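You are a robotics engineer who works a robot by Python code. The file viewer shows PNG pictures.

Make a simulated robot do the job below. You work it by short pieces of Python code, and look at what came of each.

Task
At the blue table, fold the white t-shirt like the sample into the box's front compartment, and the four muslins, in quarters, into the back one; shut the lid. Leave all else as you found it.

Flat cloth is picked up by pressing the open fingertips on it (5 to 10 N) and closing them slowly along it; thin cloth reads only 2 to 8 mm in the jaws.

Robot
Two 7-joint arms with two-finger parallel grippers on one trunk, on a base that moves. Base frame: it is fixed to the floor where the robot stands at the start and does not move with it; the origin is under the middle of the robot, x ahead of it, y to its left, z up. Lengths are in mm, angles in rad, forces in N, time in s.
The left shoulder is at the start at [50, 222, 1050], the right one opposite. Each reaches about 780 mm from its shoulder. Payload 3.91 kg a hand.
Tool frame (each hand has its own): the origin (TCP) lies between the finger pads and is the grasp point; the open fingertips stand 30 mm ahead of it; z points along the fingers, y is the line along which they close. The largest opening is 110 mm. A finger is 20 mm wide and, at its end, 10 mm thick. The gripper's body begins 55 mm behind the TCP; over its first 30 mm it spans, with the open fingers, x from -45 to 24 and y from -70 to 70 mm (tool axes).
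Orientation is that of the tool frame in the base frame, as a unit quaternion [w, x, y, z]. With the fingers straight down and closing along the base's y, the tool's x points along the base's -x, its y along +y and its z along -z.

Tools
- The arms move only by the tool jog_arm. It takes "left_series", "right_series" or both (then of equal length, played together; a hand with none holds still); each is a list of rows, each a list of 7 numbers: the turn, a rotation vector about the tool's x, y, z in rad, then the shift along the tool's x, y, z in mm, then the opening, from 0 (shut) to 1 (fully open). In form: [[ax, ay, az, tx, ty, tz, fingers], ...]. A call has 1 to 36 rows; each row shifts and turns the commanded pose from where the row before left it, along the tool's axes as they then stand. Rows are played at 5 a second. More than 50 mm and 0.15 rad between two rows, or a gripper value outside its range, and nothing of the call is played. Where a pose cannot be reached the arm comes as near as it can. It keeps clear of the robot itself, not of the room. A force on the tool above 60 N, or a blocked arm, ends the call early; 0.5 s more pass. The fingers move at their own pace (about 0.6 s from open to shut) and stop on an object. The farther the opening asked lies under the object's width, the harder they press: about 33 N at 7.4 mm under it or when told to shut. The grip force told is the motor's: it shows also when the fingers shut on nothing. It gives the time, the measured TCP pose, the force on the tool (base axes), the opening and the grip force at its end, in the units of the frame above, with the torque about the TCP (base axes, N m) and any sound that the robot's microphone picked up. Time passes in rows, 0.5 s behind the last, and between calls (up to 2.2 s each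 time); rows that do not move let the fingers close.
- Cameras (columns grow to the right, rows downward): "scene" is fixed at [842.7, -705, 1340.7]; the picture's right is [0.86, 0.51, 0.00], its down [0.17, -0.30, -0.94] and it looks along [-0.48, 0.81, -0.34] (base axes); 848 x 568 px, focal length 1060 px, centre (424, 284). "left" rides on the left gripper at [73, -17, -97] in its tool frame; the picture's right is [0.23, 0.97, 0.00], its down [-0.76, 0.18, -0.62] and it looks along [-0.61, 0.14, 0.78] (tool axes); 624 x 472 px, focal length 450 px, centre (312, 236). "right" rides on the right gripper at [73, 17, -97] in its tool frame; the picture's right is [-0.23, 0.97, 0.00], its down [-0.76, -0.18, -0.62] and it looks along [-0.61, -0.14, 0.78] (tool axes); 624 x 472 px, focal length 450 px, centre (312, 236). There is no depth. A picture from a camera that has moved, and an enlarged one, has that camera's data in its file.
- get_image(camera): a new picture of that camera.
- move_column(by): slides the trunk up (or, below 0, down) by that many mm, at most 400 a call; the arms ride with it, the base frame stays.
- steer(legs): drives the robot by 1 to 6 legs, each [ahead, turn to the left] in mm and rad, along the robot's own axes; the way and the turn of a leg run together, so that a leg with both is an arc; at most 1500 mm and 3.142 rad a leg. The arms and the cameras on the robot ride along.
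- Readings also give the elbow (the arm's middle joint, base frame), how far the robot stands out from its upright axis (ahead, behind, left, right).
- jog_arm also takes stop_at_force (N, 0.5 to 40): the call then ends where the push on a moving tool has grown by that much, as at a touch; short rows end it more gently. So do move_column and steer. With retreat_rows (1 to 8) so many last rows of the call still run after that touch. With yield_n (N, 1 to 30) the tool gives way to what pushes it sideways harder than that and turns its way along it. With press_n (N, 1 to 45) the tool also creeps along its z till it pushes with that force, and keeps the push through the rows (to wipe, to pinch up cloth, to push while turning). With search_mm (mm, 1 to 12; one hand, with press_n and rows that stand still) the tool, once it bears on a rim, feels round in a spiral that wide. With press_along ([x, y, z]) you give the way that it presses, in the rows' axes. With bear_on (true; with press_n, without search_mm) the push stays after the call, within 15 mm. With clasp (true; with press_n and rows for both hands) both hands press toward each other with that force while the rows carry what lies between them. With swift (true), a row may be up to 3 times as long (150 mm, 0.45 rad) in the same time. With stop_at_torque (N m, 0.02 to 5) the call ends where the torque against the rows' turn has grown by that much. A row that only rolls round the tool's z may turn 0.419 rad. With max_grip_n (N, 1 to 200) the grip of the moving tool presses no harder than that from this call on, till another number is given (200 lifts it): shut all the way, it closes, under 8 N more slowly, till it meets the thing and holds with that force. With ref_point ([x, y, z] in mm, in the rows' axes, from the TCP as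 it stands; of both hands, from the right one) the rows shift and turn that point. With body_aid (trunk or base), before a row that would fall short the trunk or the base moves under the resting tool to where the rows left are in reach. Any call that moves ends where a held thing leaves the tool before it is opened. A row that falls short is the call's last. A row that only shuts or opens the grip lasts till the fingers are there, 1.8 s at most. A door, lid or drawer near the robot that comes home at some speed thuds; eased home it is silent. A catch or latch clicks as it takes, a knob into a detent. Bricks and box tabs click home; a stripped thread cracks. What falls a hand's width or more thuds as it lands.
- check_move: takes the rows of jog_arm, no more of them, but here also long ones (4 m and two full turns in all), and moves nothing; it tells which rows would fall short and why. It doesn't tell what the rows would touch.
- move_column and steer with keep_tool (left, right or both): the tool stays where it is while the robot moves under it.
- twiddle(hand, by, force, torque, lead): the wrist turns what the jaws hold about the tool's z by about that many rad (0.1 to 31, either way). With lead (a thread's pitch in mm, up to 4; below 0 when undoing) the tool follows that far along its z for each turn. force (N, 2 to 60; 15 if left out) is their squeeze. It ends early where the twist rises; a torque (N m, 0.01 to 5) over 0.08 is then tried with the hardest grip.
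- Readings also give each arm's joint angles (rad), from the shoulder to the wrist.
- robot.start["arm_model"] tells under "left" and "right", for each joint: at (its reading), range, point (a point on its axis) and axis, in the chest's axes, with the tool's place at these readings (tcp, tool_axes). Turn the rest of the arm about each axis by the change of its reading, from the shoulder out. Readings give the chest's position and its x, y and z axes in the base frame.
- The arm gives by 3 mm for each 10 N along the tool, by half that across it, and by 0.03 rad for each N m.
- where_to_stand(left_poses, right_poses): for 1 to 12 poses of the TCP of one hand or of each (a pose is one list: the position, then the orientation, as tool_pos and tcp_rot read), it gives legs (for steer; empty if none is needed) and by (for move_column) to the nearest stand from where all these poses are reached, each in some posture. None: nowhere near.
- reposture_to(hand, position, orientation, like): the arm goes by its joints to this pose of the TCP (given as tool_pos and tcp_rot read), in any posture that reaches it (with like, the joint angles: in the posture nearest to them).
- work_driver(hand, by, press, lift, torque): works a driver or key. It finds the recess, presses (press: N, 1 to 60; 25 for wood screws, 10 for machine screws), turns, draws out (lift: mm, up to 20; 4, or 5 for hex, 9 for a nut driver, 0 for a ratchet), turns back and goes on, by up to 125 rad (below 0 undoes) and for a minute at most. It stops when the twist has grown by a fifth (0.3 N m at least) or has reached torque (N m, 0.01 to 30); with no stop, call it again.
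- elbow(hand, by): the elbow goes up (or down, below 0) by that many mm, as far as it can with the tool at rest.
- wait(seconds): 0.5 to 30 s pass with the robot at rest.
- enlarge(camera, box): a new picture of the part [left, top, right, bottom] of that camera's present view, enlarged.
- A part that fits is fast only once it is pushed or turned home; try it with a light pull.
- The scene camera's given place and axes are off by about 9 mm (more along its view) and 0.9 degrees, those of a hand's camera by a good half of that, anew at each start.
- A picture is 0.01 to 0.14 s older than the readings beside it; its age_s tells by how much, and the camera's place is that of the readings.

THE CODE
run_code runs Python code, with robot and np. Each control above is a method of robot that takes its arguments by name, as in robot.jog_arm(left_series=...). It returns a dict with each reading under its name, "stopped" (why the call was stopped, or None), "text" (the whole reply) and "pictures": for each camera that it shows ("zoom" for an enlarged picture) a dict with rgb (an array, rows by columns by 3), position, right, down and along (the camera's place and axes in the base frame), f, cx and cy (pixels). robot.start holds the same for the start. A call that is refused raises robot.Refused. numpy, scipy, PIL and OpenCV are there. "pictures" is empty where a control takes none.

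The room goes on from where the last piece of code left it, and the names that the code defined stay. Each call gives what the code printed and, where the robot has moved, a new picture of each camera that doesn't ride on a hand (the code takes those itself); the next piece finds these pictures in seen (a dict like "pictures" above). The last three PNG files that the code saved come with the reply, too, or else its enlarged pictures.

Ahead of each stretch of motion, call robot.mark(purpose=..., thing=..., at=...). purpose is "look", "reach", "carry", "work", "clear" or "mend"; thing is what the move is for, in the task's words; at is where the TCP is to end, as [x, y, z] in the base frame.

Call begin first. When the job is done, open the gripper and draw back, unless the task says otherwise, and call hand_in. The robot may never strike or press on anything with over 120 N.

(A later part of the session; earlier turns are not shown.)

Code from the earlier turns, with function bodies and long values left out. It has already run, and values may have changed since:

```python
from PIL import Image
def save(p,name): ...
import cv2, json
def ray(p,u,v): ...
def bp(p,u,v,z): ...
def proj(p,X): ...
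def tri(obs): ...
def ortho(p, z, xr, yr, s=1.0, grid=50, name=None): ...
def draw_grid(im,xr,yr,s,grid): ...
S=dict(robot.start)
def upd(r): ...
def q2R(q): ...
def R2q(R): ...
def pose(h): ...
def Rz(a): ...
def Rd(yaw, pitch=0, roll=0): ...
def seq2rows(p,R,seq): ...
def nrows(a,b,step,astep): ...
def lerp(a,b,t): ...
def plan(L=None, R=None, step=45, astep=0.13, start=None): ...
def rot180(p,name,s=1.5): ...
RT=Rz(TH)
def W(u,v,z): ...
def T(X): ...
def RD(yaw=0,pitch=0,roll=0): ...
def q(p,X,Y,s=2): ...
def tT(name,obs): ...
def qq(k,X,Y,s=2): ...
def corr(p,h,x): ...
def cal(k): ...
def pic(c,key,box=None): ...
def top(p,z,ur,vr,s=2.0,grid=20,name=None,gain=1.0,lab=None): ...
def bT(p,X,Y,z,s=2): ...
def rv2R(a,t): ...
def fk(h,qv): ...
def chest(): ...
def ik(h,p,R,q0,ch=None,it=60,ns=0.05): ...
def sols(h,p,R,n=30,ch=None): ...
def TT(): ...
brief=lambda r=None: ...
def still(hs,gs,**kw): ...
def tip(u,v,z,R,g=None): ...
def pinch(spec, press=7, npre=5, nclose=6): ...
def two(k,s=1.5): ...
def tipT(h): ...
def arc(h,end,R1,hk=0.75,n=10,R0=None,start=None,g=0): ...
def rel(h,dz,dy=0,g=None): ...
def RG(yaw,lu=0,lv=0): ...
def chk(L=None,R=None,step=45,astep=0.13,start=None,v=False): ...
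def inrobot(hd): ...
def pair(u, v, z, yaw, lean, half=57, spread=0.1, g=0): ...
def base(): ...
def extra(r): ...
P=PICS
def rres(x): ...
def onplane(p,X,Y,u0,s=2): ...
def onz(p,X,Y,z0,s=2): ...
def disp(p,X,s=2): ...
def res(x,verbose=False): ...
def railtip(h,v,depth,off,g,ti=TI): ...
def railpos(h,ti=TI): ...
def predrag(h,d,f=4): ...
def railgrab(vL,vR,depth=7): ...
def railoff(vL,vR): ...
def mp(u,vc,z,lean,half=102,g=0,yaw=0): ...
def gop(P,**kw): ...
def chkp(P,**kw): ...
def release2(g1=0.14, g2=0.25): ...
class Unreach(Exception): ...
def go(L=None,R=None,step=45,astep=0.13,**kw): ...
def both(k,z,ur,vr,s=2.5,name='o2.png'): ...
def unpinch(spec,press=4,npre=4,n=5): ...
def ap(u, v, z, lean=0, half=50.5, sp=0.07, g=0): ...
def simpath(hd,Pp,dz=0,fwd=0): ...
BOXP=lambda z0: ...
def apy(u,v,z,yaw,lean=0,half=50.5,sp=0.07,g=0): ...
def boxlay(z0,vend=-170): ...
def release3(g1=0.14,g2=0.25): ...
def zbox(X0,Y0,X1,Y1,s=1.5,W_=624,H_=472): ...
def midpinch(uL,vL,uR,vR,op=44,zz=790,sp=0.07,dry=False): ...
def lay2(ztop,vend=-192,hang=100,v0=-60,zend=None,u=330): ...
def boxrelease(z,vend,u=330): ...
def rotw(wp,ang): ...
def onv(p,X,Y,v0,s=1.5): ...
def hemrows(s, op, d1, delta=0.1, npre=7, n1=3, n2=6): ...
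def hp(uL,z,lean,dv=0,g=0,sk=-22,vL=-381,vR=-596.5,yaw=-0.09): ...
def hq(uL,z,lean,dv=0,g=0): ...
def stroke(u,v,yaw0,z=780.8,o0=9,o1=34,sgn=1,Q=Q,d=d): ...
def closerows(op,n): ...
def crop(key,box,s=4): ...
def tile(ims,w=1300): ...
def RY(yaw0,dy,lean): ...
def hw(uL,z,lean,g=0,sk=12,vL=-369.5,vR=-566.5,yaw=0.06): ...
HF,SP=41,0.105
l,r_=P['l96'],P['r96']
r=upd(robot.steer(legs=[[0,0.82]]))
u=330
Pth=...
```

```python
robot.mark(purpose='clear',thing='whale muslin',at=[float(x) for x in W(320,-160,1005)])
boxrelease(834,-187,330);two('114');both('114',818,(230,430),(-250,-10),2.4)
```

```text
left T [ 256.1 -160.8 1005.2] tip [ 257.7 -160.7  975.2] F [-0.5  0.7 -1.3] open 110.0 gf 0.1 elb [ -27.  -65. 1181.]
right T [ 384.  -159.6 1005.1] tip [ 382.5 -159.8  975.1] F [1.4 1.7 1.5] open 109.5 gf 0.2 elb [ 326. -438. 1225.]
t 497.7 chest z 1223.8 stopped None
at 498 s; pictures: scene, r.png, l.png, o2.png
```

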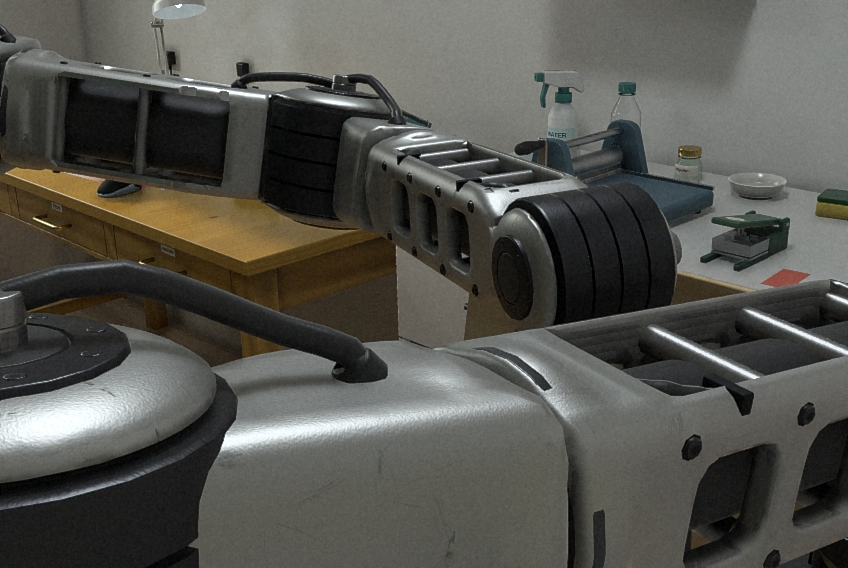

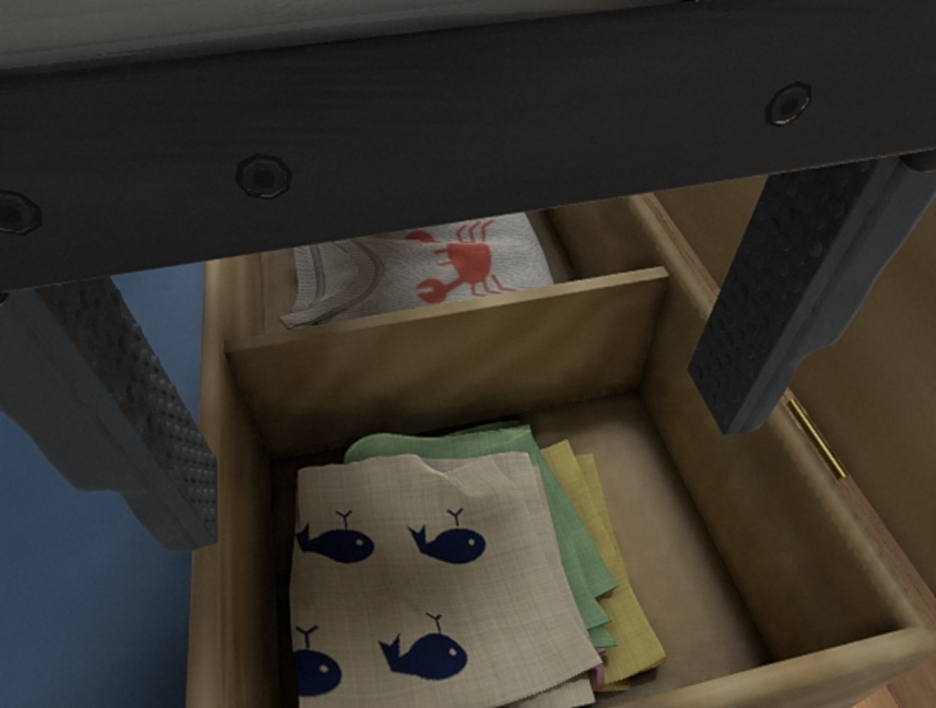

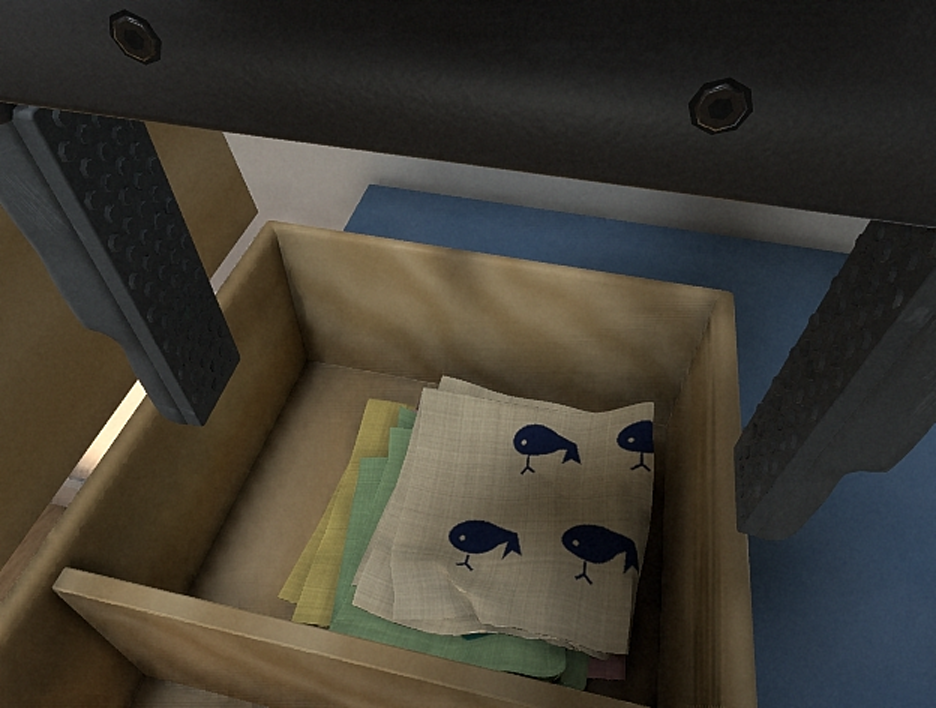

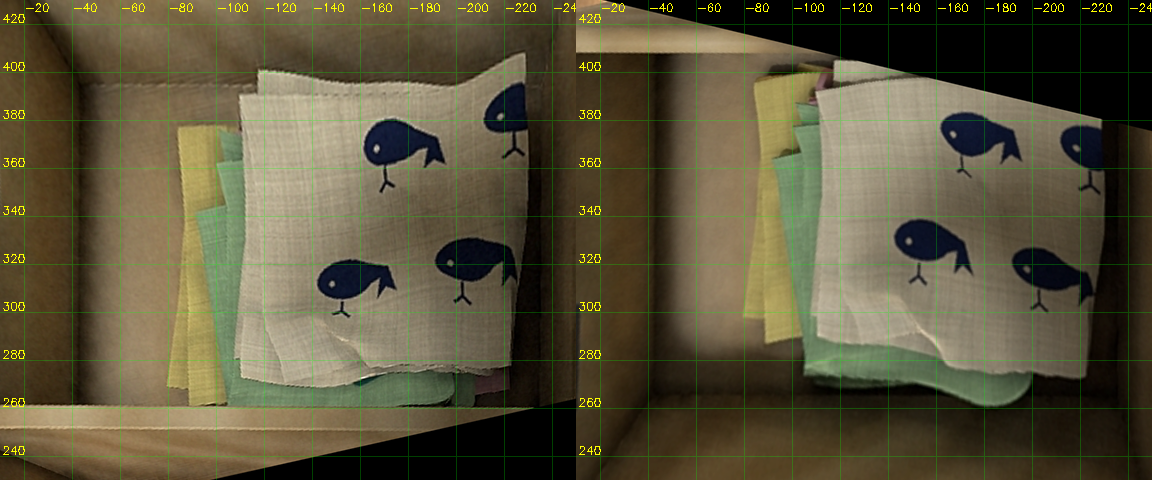

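```python
pts=[W(15,36,1125),W(425,36,1125),W(220,36,1125),W(220,10,1000)]
cand=[]
for k,p in P.items():
    if k[0] not in 'lr' or np.asarray(p['rgb']).shape[:2]!=(472,624) or abs(p['f']-450)>30: continue
    X=np.array(pts);d=(X-np.array(p['position']))@np.array(p['along']);uv=proj(p,X)
    ok=(d>0)&(uv[:,0]>0)&(uv[:,0]<624)&(uv[:,1]>0)&(uv[:,1]<330)
    if ok[:3].any(): cand.append((k,ok.astype(int).tolist(),T(p['position']).round(0).tolist()))
for c in cand: print(c)
ims=[]
for k,_,_ in cand[:8]:
    im=np.ascontiguousarray(np.asarray(P[k]['rgb']).astype(np.uint8)[::-1,::-1]).copy();cv2.putText(im,k,(10,30),0,1,(255,255,0),2);ims.append(im)
if ims: Image.fromarray(tile(ims[:4],1250)).save('a.png')
if len(ims)>4: Image.fromarray(tile(ims[4:],1250)).save('b.png')
```

```text
('r0', [1, 0, 0, 0], [-199.0, -157.0, 1339.0])
('l1', [1, 0, 0, 1], [-120.0, -93.0, 1361.0])
('r59', [0, 1, 0, 0], [231.0, -307.0, 1359.0])
at 498 s; pictures: a.png
```

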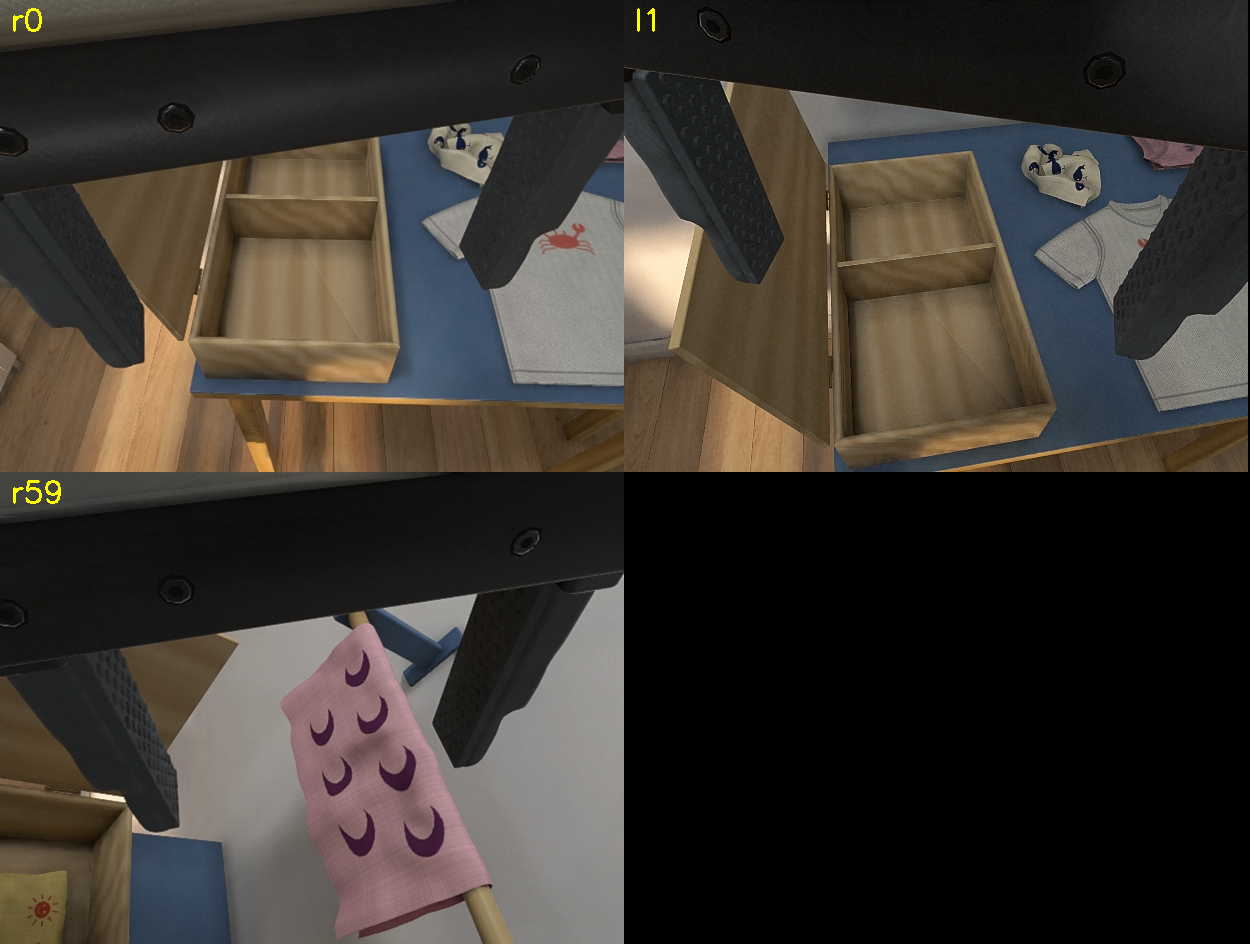

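```python
def big(key,s=2):
    im=np.ascontiguousarray(np.asarray(P[key]['rgb']).astype(np.uint8)[::-1,::-1]);return cv2.resize(np.clip(im*1.25,0,255).astype(np.uint8),None,fx=s,fy=s,interpolation=cv2.INTER_CUBIC)
Image.fromarray(big('l1',2)).save('a.png');Image.fromarray(big('r0',2)).save('b.png')
z=pic('right','r114z',zbox(630,180,936,660));rot180(z,'c.png',1.6)
```

```text
at 498 s; pictures: a.png, b.png, c.png
```

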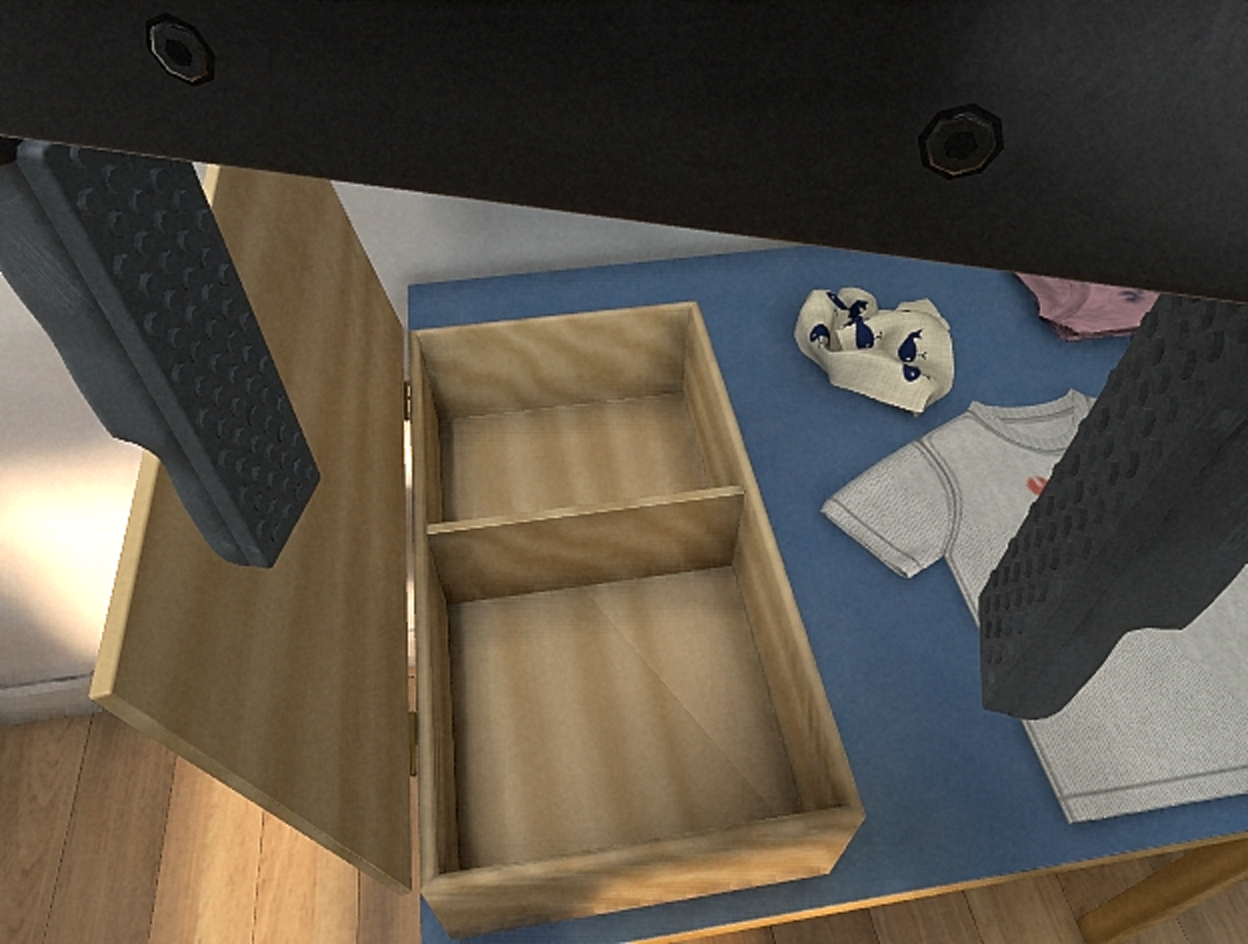

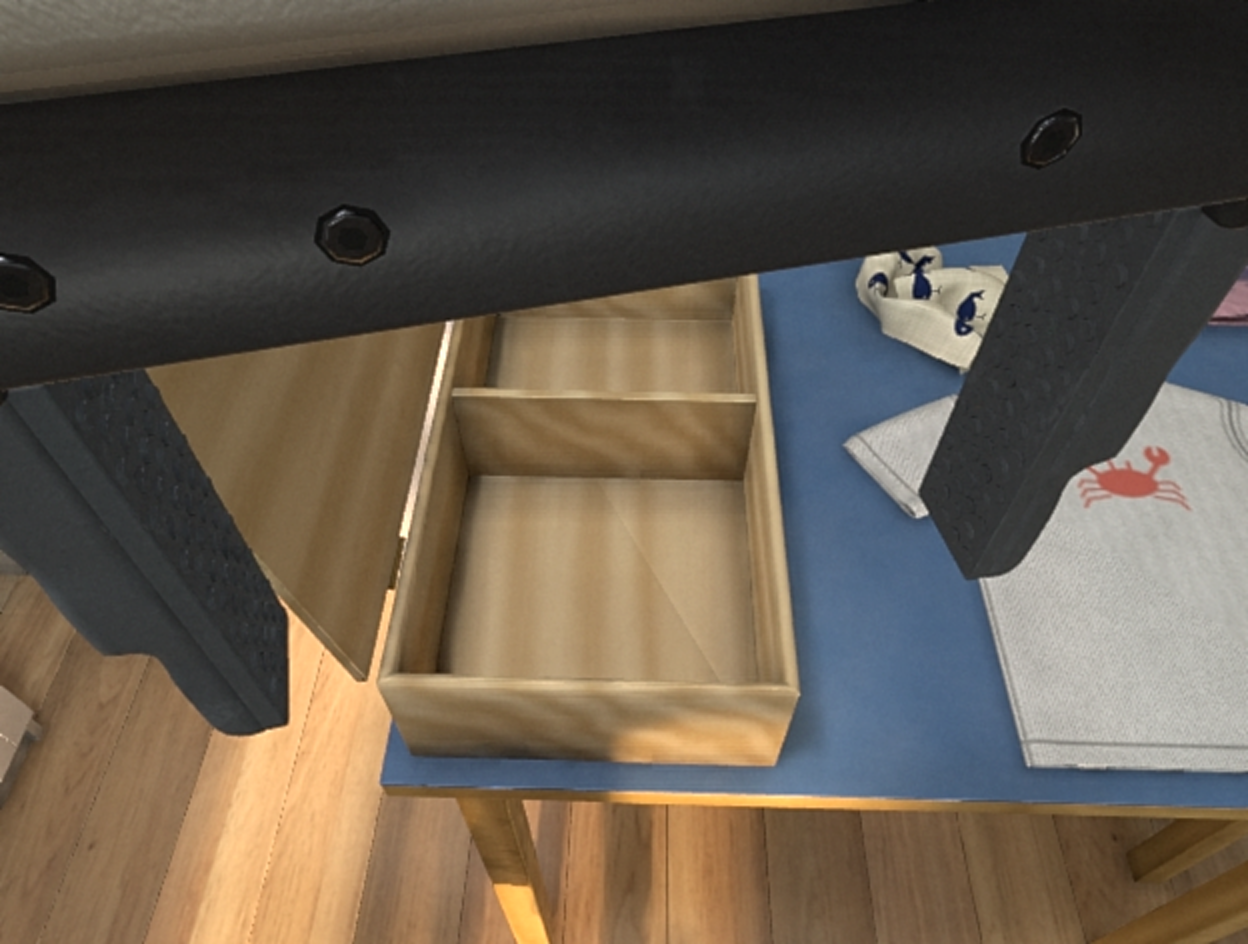

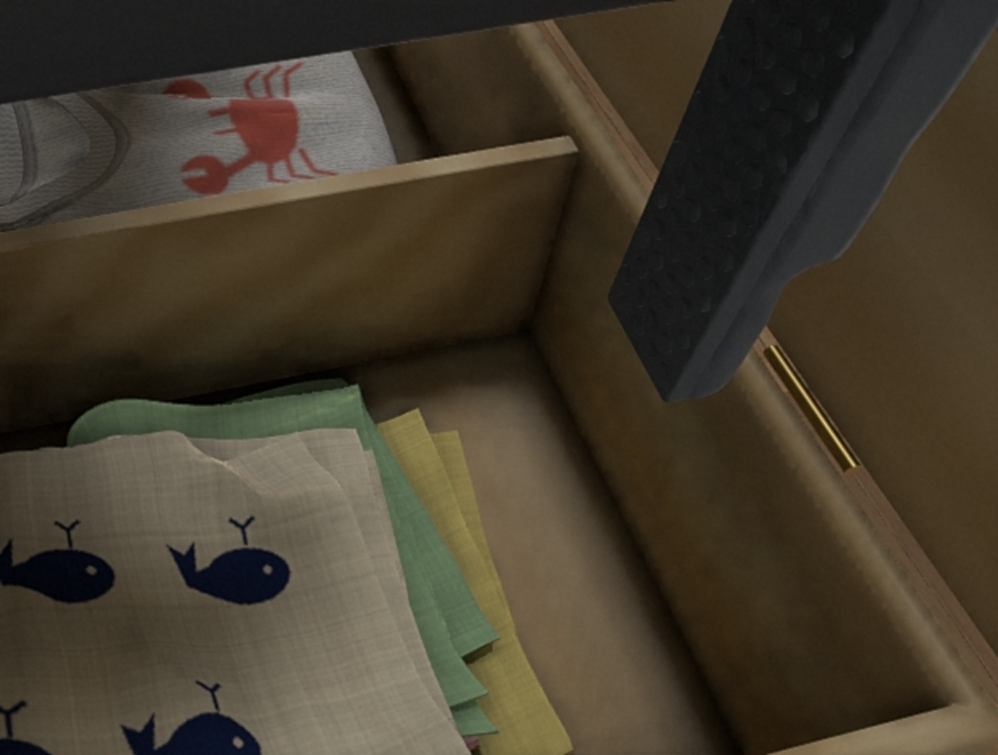

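```python
Q1=lambda k,x,y,s=1.5:q(P[k],x,y,s)
h1=tT('hinge near end',[Q1('r114',790,398),Q1('r73',583,458),Q1('r94',556,446),Q1('r112',566,472),Q1('l1',408,420,2)])
h2=tT('hinge far end',[Q1('r114',843,475),Q1('r73',619,552),Q1('r94',589,534),Q1('r112',603,562),Q1('l1',408,384,2)])
a=tT('lid bottom front',[Q1('l1',411,891,2),Q1('r0',365,680,2)])
tT('box front right top',[Q1('l1',864,818,2),Q1('r0',799,692,2)])
tT('box front left top',[Q1('l1',421,890,2),Q1('r0',380,683,2)])
tT('box rear right top',[Q1('l1',697,303,2),Q1('l114',735,293),Q1('l72',144,245)])
tT('box rear left top',[Q1('l1',411,331,2),Q1('l114',272,222)])
tT('lid bottom rear',[Q1('l114',258,213),Q1('r59',167,279,1),Q1('l1',407,328,2)])
for u0 in (4,8,12): print('top front inner/outer',u0,onplane(P['l1'],108,696,u0,2).round(1),onplane(P['l1'],90,697,u0,2).round(1))
for u0 in (422,426,430): print('top rear inner',u0,onplane(P['r59'],237,171,u0,1).round(1))
```

```text
hinge near end [332. -17. 885.] [(-0.7, -1.3), (2.6, -0.1), (0.5, 0.5), (0.1, 1.0), (1.0, 0.3)]
hinge far end [368. -17. 885.] [(0.8, -1.0), (0.6, 0.6), (0.5, 0.7), (0.7, -0.3), (0.8, 0.4)]
lid bottom front [ 12. -14. 892.] [(0.2, -0.2), (-0.2, 0.1)]
box front right top [  10. -245.  891.] [(-0.8, 0.9), (0.9, -0.7)]
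box front left top [ 16. -17. 879.] [(-0.6, 0.6), (0.6, -0.4)]
box rear right top [ 425. -250.  883.] [(-0.2, 0.9), (0.9, -1.2), (0.1, -0.6)]
box rear left top [429. -22. 881.] [(0.0, 0.1), (0.0, -0.1)]
lid bottom rear [431.  -4. 905.] [(18.3, 25.8), (23.7, -31.1), (12.4, 10.2)]
top front inner/outer 4 [   4.    21.3 1139.9] [   4.    25.5 1140.8]
top front inner/outer 8 [   8.    25.1 1132.7] [   8.    29.3 1133.6]
top front inner/outer 12 [  12.    28.8 1125.5] [  12.    33.1 1126.5]
top rear inner 422 [ 422.    16.8 1130.5]
top rear inner 426 [ 426.    23.6 1125.7]
top rear inner 430 [ 430.    30.4 1120.9]
at 498 s; pictures: none, as the robot has not moved
```

```python
HV,HZ,LL,TH0=-17.0,885.0,245.0,np.radians(100)
UL=300
def lidwp(th,phi,g,d=12,off=3.0,u=None):
    # fingertip centre: d beyond the lid's free edge along the fingers; off = mid-plane of the lid from the hinge axis
    e=np.array([-np.cos(th),np.sin(th)]);n=np.array([np.sin(th),np.cos(th)])
    E=np.array([HV,HZ])+LL*e+off*n;a=np.array([np.sin(phi),-np.cos(phi)]);t=E+d*a
    return tip(UL if u is None else u,t[0],t[1],RG(np.pi,0,phi),g)
Rw=[tip(330,-135,1040,RG(np.pi,-0.02,0.05),0.7),tip(305,-45,1160,RG(np.pi,0,0.05),0.4),lidwp(TH0,0.0,0.36,d=-35)]
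Lw=[tip(170,-160,1040,RG(0.1,0.1),1),tip(30,-140,1110,RG(0.1,0.2),1),tip(-50,-90,1120,RG(0.0,0.3),1)]
print(chk(Lw,Rw,v=True))
arcw=[lidwp(np.radians(t),p,0.2) for t,p in ((100,0),(80,0.2),(60,0.45),(40,0.7),(20,0.9),(0,1.1))]
print(chk(Lw+[Lw[-1]]*6,Rw+arcw,v=True))
```

```text
chk 10 right hand would fall short: row 8, 9, 10 (row 8: the arm is stretched; short by 22.0 mm and 0.017 rad; no clear posture reaches the last pose from here; it does with the base 300.0 mm ahead and 0.0 to the left and the trunk moved by -150.0; with body_aid the robot looks for a place from which the rows are in reach)
left [(1, (226, -160, 1026)), (2, (196, -160, 1048)), (3, (167, -160, 1069)), (4, (131, -154, 1087)), (5, (95, -150, 1104)), (6, (59, -145, 1122)), (7, (24, -140, 1139)), (8, (-3, -123, 1142)), (9, (-31, -106, 1145)), (10, (-58, -90, 1148))]
right [(1, (366, -151, 1026)), (2, (348, -144, 1048)), (3, (330, -136, 1069)), (4, (324, -113, 1099)), (5, (317, -91, 1129)), (6, (311, -68, 1159)), (7, (305, -46, 1189)), (8, (303, -21, 1190)), (9, (301, 3, 1190)), (10, (300, 28, 1190))]
False
chk 22 right hand would fall short: row 8, 9, 10 (row 8: the arm is stretched; short by 22.0 mm and 0.017 rad; another posture of the arm reaches the last pose; with body_aid the robot looks for a place from which the rows are in reach)
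left [(1, (226, -160, 1026)), (2, (196, -160, 1048)), (3, (167, -160, 1069)), (4, (131, -154, 1087)), (5, (95, -150, 1104)), (6, (59, -145, 1122)), (7, (24, -140, 1139)), (8, (-3, -123, 1142)), (9, (-31, -106, 1145)), (10, (-58, -90, 1148)), (11, (-58, -90, 1148)), (12, (-58, -90, 1148)), (13, (-58, -90, 1148)), (14, (-58, -90, 1148)), (15, (-58, -90, 1148)), (16, (-58, -90, 1148)), (17, (-58, -90, 1148)), (18, (-58, -90, 1148)), (19, (-58, -90, 1148)), (20, (-58, -90, 1148)), (21, (-58, -90, 1148)), (22, (-58, -90, 1148))]
right [(1, (366, -151, 1026)), (2, (348, -144, 1048)), (3, (330, -136, 1069)), (4, (324, -113, 1099)), (5, (317, -91, 1129)), (6, (311, -68, 1159)), (7, (305, -46, 1189)), (8, (303, -21, 1190)), (9, (301, 3, 1190)), (10, (300, 28, 1190)), (11, (300, 28, 1167)), (12, (300, 28, 1143)), (13, (300, -15, 1144)), (14, (300, -60, 1144)), (15, (299, -102, 1129)), (16, (299, -144, 1114)), (17, (300, -179, 1086)), (18, (300, -214, 1058)), (19, (300, -237, 1020)), (20, (300, -260, 982)), (21, (299, -269, 939)), (22, (300, -278, 896))]
False
at 498 s; pictures: scene
```

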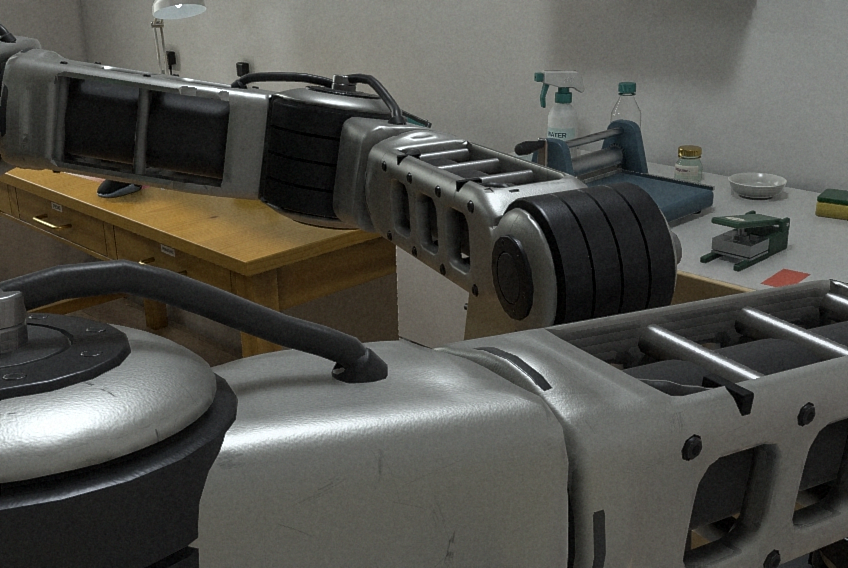

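```python
TT();base()
for u_,p0 in ((300,0.35),(250,0.3),(220,0.2),(220,0.35),(180,0.2)):
    Rw=[tip(330,-135,1040,RG(np.pi,-0.02,0.15),0.7),tip((u_+305)/2,-55,1150,RG(np.pi,0,p0),0.4),lidwp(TH0,p0,0.36,d=-30,u=u_)]
    arcw=[lidwp(np.radians(t),p,0.2,u=u_) for t,p in ((100,p0),(80,max(p0,0.3)+0.05),(60,0.52),(40,0.72),(20,0.92),(0,1.1))]
    print(u_,p0,chk(Lw+[Lw[-1]]*6,Rw+arcw))
```

```text
left T [ 256.1 -160.8 1005.2] tip [ 257.7 -160.7  975.2] F [-0.5  0.7 -1.3] open 110.0 gf 0.1 elb [ -27.  -65. 1181.]
right T [ 384.  -159.6 1005.1] tip [ 382.5 -159.8  975.1] F [1.4 1.7 1.5] open 109.5 gf 0.2 elb [ 326. -438. 1225.]
t 497.7 chest z 1223.8 stopped None
base [-142. -433.] 0.786 chest [-140. -436. 1224.] [-463.0, 19.0]
chk 21 every row is in reach
300 0.35 True
chk 21 every row is in reach
250 0.3 True
chk 21 every row is in reach
220 0.2 True
chk 21 every row is in reach
220 0.35 True
chk 21 every row is in reach
180 0.2 True
at 498 s; pictures: scene
```

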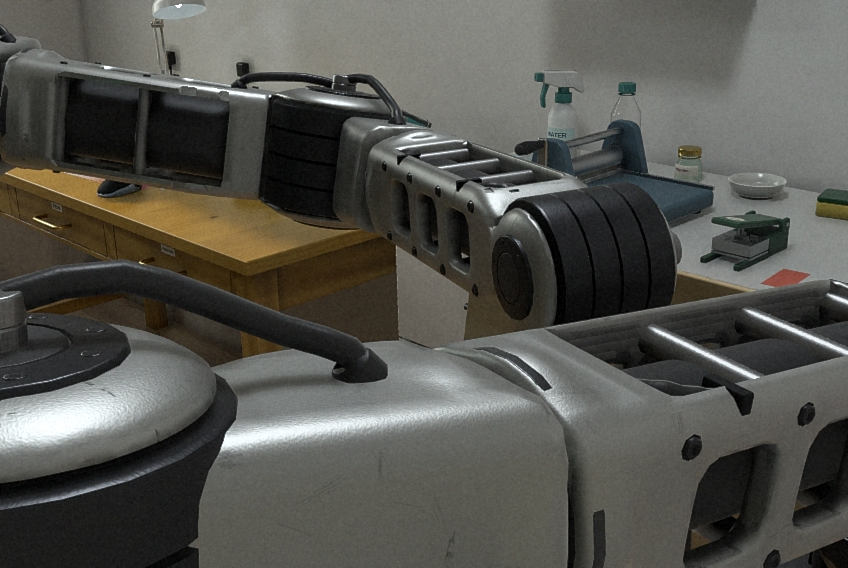

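```python
UL=220
Rw=[tip(330,-135,1040,RG(np.pi,-0.02,0.15),0.7),tip(262,-60,1155,RG(np.pi,0,0.2),0.4),lidwp(TH0,0.2,0.36,d=-35)]
robot.mark(purpose='reach',thing='lid',at=[float(x) for x in W(220,24,1144)])
go(Lw,Rw);two('115')
```

```text
left T [ -57.5  -89.5 1150.1] tip [ -48.8  -89.5 1121.4] F [-1.  -1.  -0.6] open 110.0 gf 0.0 elb [-347.   43. 1227.]
right T [ 220.6   15.7 1190.1] tip [ 220.5   21.8 1160.7] F [1.3 0.  1.5] open 39.5 gf 0.0 elb [ 176. -298. 1304.]
t 500.3 chest z 1221.7 stopped None
at 500 s; pictures: scene, r.png, l.png
```

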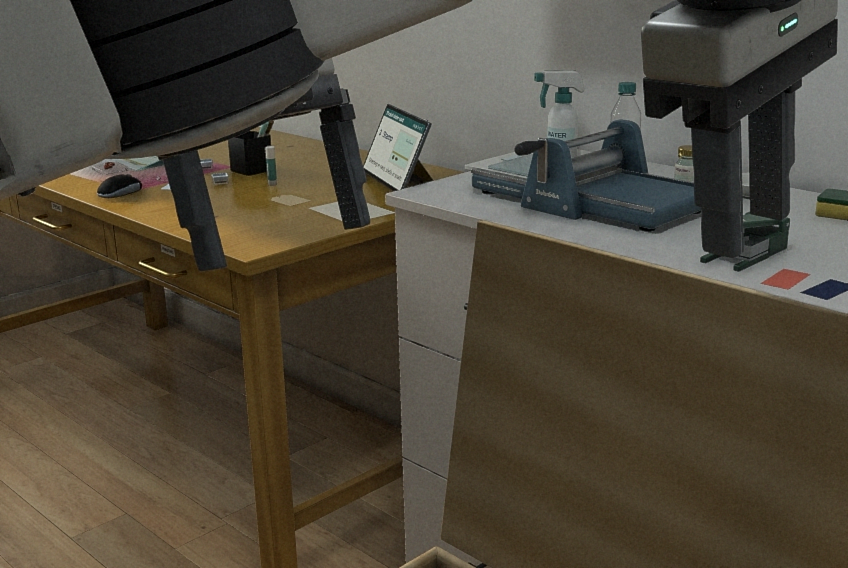

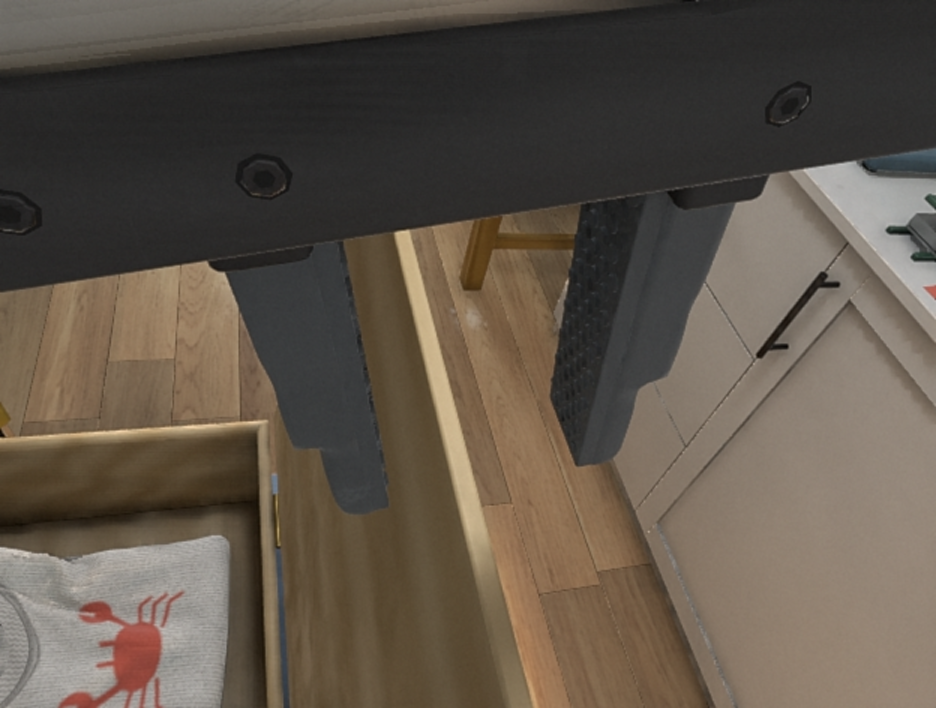

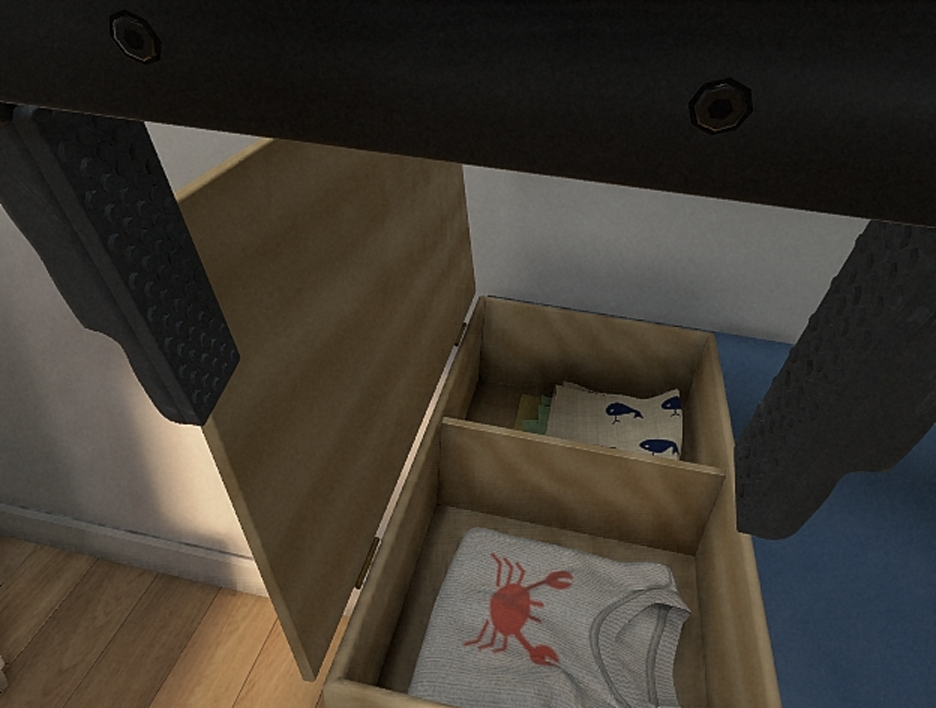

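```python
def rayT(p,X,Y,s=1.5):
    _,a,b=q(p,X,Y,s);return T(p['position']),ray(p,a,b)@RT
def vzline(obs):
    A=[];b=[]
    for p,X,Y in obs:
        o,d=rayT(p,X,Y);n=np.array([-d[2],d[1]]);n/=np.linalg.norm(n);A.append(n);b.append(n@o[1:])
    x=np.linalg.lstsq(np.array(A),np.array(b),rcond=None)[0];return x.round(1),(np.array(A)@x-np.array(b)).round(1)
R5,L5=P['r115'],P['l115']
print('top inner',vzline([(R5,395,235),(R5,457,500),(R5,503,700),(L5,182,202),(L5,280,141)]))
for z in (1124,1127,1130): print(z,'inner',bT(R5,457,500,z,1.5).round(1),'outer',bT(R5,480,500,z+1,1.5).round(1))
tT('front hinge near',[Q1('l115',359,587),Q1('r115',276,492),Q1('l1',413,775,2)])
tT('front hinge far',[Q1('l115',378,538),Q1('r115',279,547),Q1('l1',413,712,2)])
tT('lid bottom front inner',[Q1('l115',314,681),Q1('l1',411,891,2),Q1('r0',365,680,2)])
tT('box front left top',[Q1('l115',325,681),Q1('r115',268,422),Q1('l1',421,890,2)])
tT('box rear right top',[Q1('l115',715,335),Q1('l114',735,293),Q1('l72',144,245)])
print('right wall outer top',vzline([(L5,715,337),(L5,778,690),(P['l114'],735,296),(P['l114'],757,690),(P['l72'],144,245),(P['l72'],10,362)]))
rot180(pic('left','l115z',zbox(380,490,740,708)),'l.png',1.5)
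```

```text
top inner (array([  27.2, 1123.2]), array([-0.7,  0.1,  0.6, -0.7,  0.7]))
1124 inner [ 213.5   26.9 1124. ] outer [ 214.8   32.9 1125. ]
1127 inner [ 215.1   25.9 1127. ] outer [ 216.4   31.9 1128. ]
1130 inner [ 216.6   25.  1130. ] outer [ 217.9   30.8 1131. ]
front hinge near [ 72. -16. 886.] [(1.2, 0.4), (0.4, -0.2), (-0.7, 0.0)]
front hinge far [109. -16. 884.] [(0.6, -0.2), (0.3, -0.0), (-0.1, 0.3)]
lid bottom front inner [ 13. -14. 889.] [(0.9, 1.0), (-0.0, -0.1), (-0.8, -0.4)]
box front left top [ 15. -18. 884.] [(0.9, -1.2), (-0.2, 0.3), (-0.5, 1.3)]
box rear right top [ 425. -251.  884.] [(0.2, 0.6), (-0.1, -0.9), (-0.2, -0.3)]
right wall outer top (array([-248.4,  887. ]), array([ 0.7, -1.6,  1.1, -0.3,  3.7, -3.7]))
at 500 s; pictures: l.png
```

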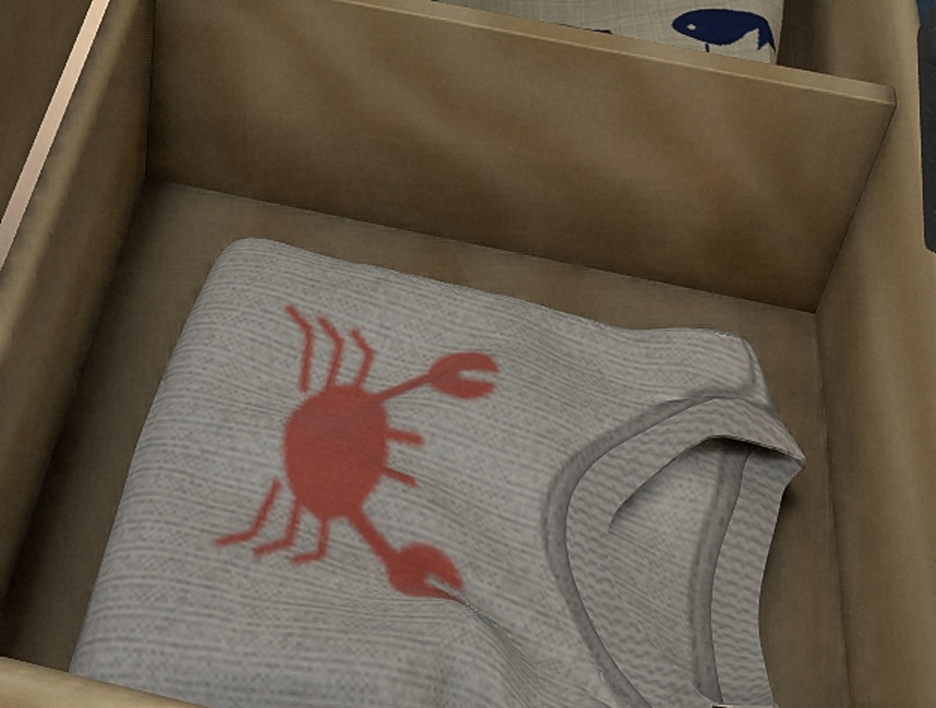

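```python
HV,HZ,LL=-16.5,885.0,243.0
def lw(thd,phi,d,op,gap=0.0,opj=None):
    th=np.radians(thd);e=np.array([-np.cos(th),np.sin(th)]);n=np.array([np.sin(th),np.cos(th)])
    Ci=np.array([HV,HZ])+LL*e+0.3*n;a=np.array([np.sin(phi),-np.cos(phi)]);m=np.array([np.cos(phi),np.sin(phi)])
    al=(np.pi/2-th)-phi
    t=Ci+d*a+(min(0,max(d,0)*np.tan(al))-gap+op/2)*m
    return tip(UL,t[0],t[1],RG(np.pi,0,phi),(op if opj is None else opj)/110)
down=[lw(100.3,0.2,14,15,1.5,32),lw(100.3,0.2,14,15,1.5,15),lw(100.3,0.2,14,15,1.5,15)]
ths=[97,93,89,84,78,71,64,57,50,43,36,30,24,18,13,10]
arcw=[lw(t,np.interp(t,[0,20,40,60,80,100],[0.9,0.78,0.62,0.45,0.3,0.2]),np.interp(t,[0,20,40,60],[9,10,12,14]),15 if t>45 else 20) for t in ths]
if chk(None,down+arcw,v=True):
    go(None,down,step=[16,10,10],quiet=True)
    rot180(pic('right','r116a'),'z.png',1.5)
    print(S['right_contact_force'],S['right_opening'],S['right_finger_force'])
    robot.mark(purpose='work',thing='lid',at=[float(x) for x in W(220,-268,905)])
    go(None,arcw,step=32);two('116')
```

```text
chk 20 every row is in reach
[0.8, 1.4, 1.9] 14.6 0.1
left T [ -57.3  -90.  1150.5] tip [ -48.6  -90.  1121.8] F [ 0.2  0.4 -2.6] open 110.0 gf 0.2 elb [-345.   44. 1225.]
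right T [ 219.2 -263.9  947.6] tip [ 219.2 -241.5  927.6] F [ 1.3 -0.5 -0.4] open 19.9 gf 0.9 elb [ 329. -657. 1166.]
t 505.8 chest z 1218.9 stopped None
at 506 s; pictures: scene, z.png, r.png, l.png
```

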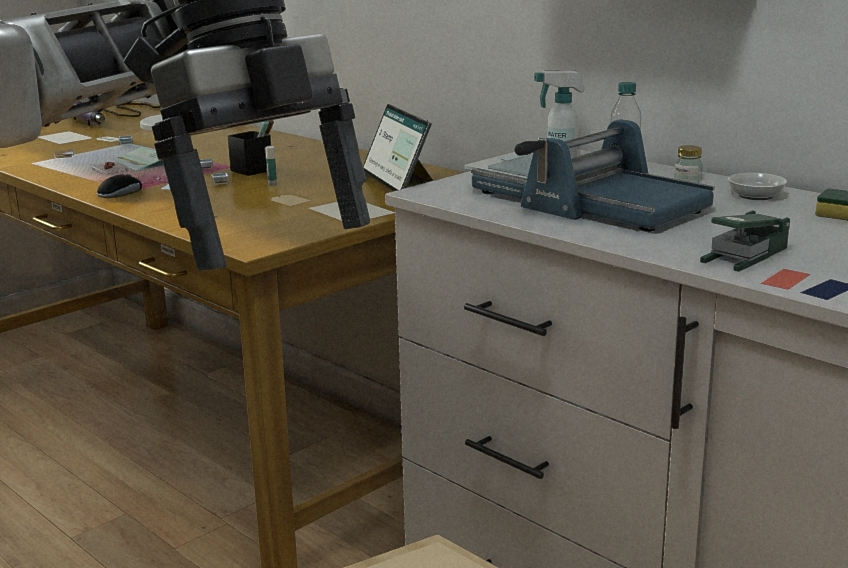

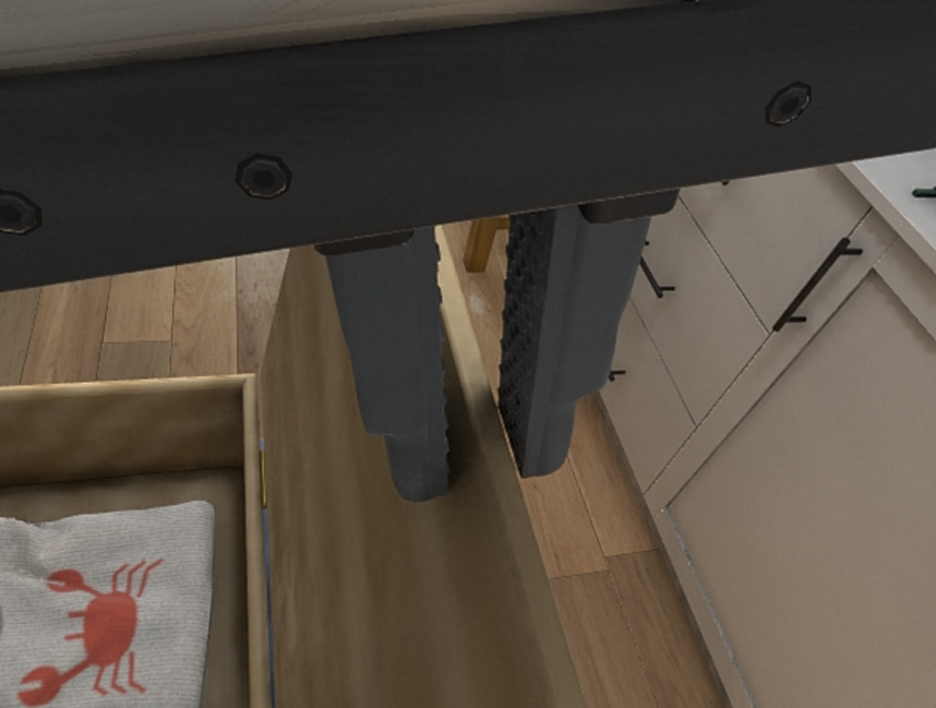

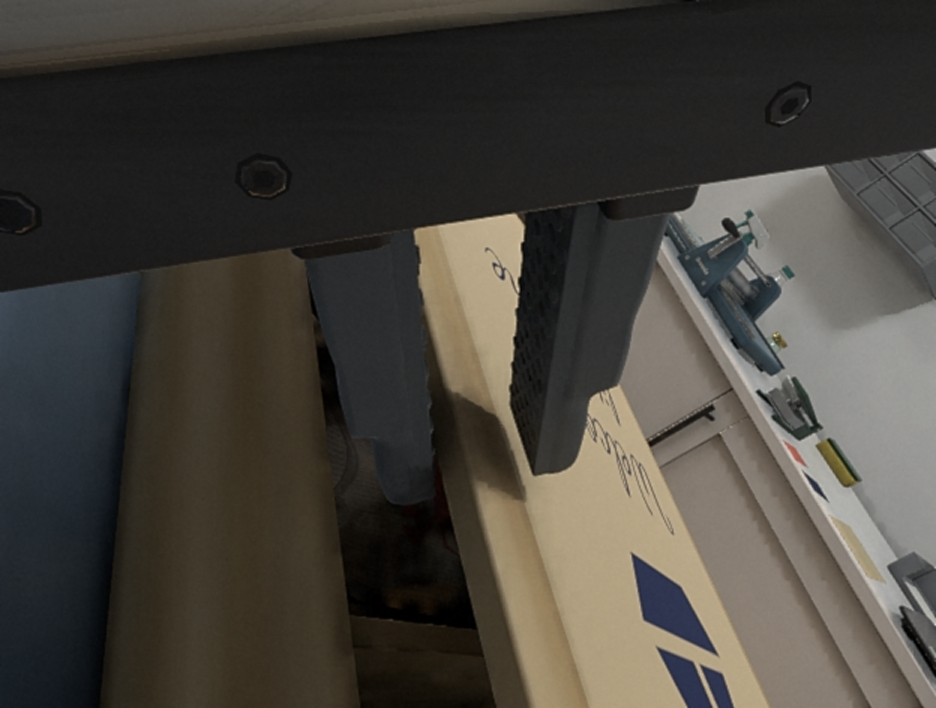

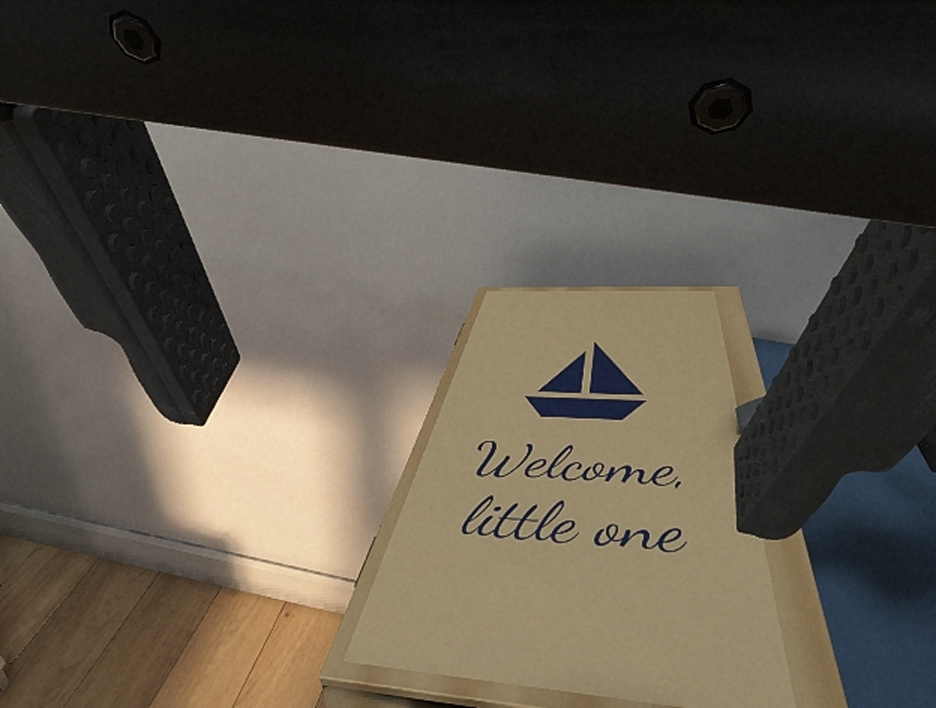

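```python
R6,L6=P['r116'],P['l116']
print('lid top outer edge',vzline([(R6,455,420),(R6,527,700),(L6,738,288),(L6,836,700)]))
print('lid lower edge at z927',bT(R6,470,600,927.3,1.5).round(1))
print('wall foot',bT(R6,112,600,780,1.5).round(1),'rim inner',bT(R6,343,600,884,1.5).round(1))
fin=[lw(t,np.interp(t,[0,20],[0.9,0.78]),9,20) for t in (6,3,1.2,0.0,-0.8)]
go(None,fin,step=[9,7,4,2.6,2.6],stop_at_force=8);two('117')
```

```text
lid top outer edge (array([-255.2,  933.9]), array([-0.2,  0.3,  2.9, -2.9]))
lid lower edge at z927 [ 254.8 -255.2  927.3]
wall foot [ 194.1 -248.9  780. ] rim inner [ 236.1 -245.   884. ]
left T [ -57.4  -89.8 1150.4] tip [ -48.7  -89.8 1121.7] F [ 0.2  0.4 -2.6] open 110.0 gf 0.0 elb [-345.   44. 1225.]
right T [ 219.8 -269.5  903.6] tip [ 219.7 -246.   884.9] F [1.3 1.7 0.5] open 19.8 gf 0.7 elb [ 319. -663. 1138.]
t 508.6 chest z 1218.9 stopped None
at 509 s; pictures: scene, r.png, l.png
```

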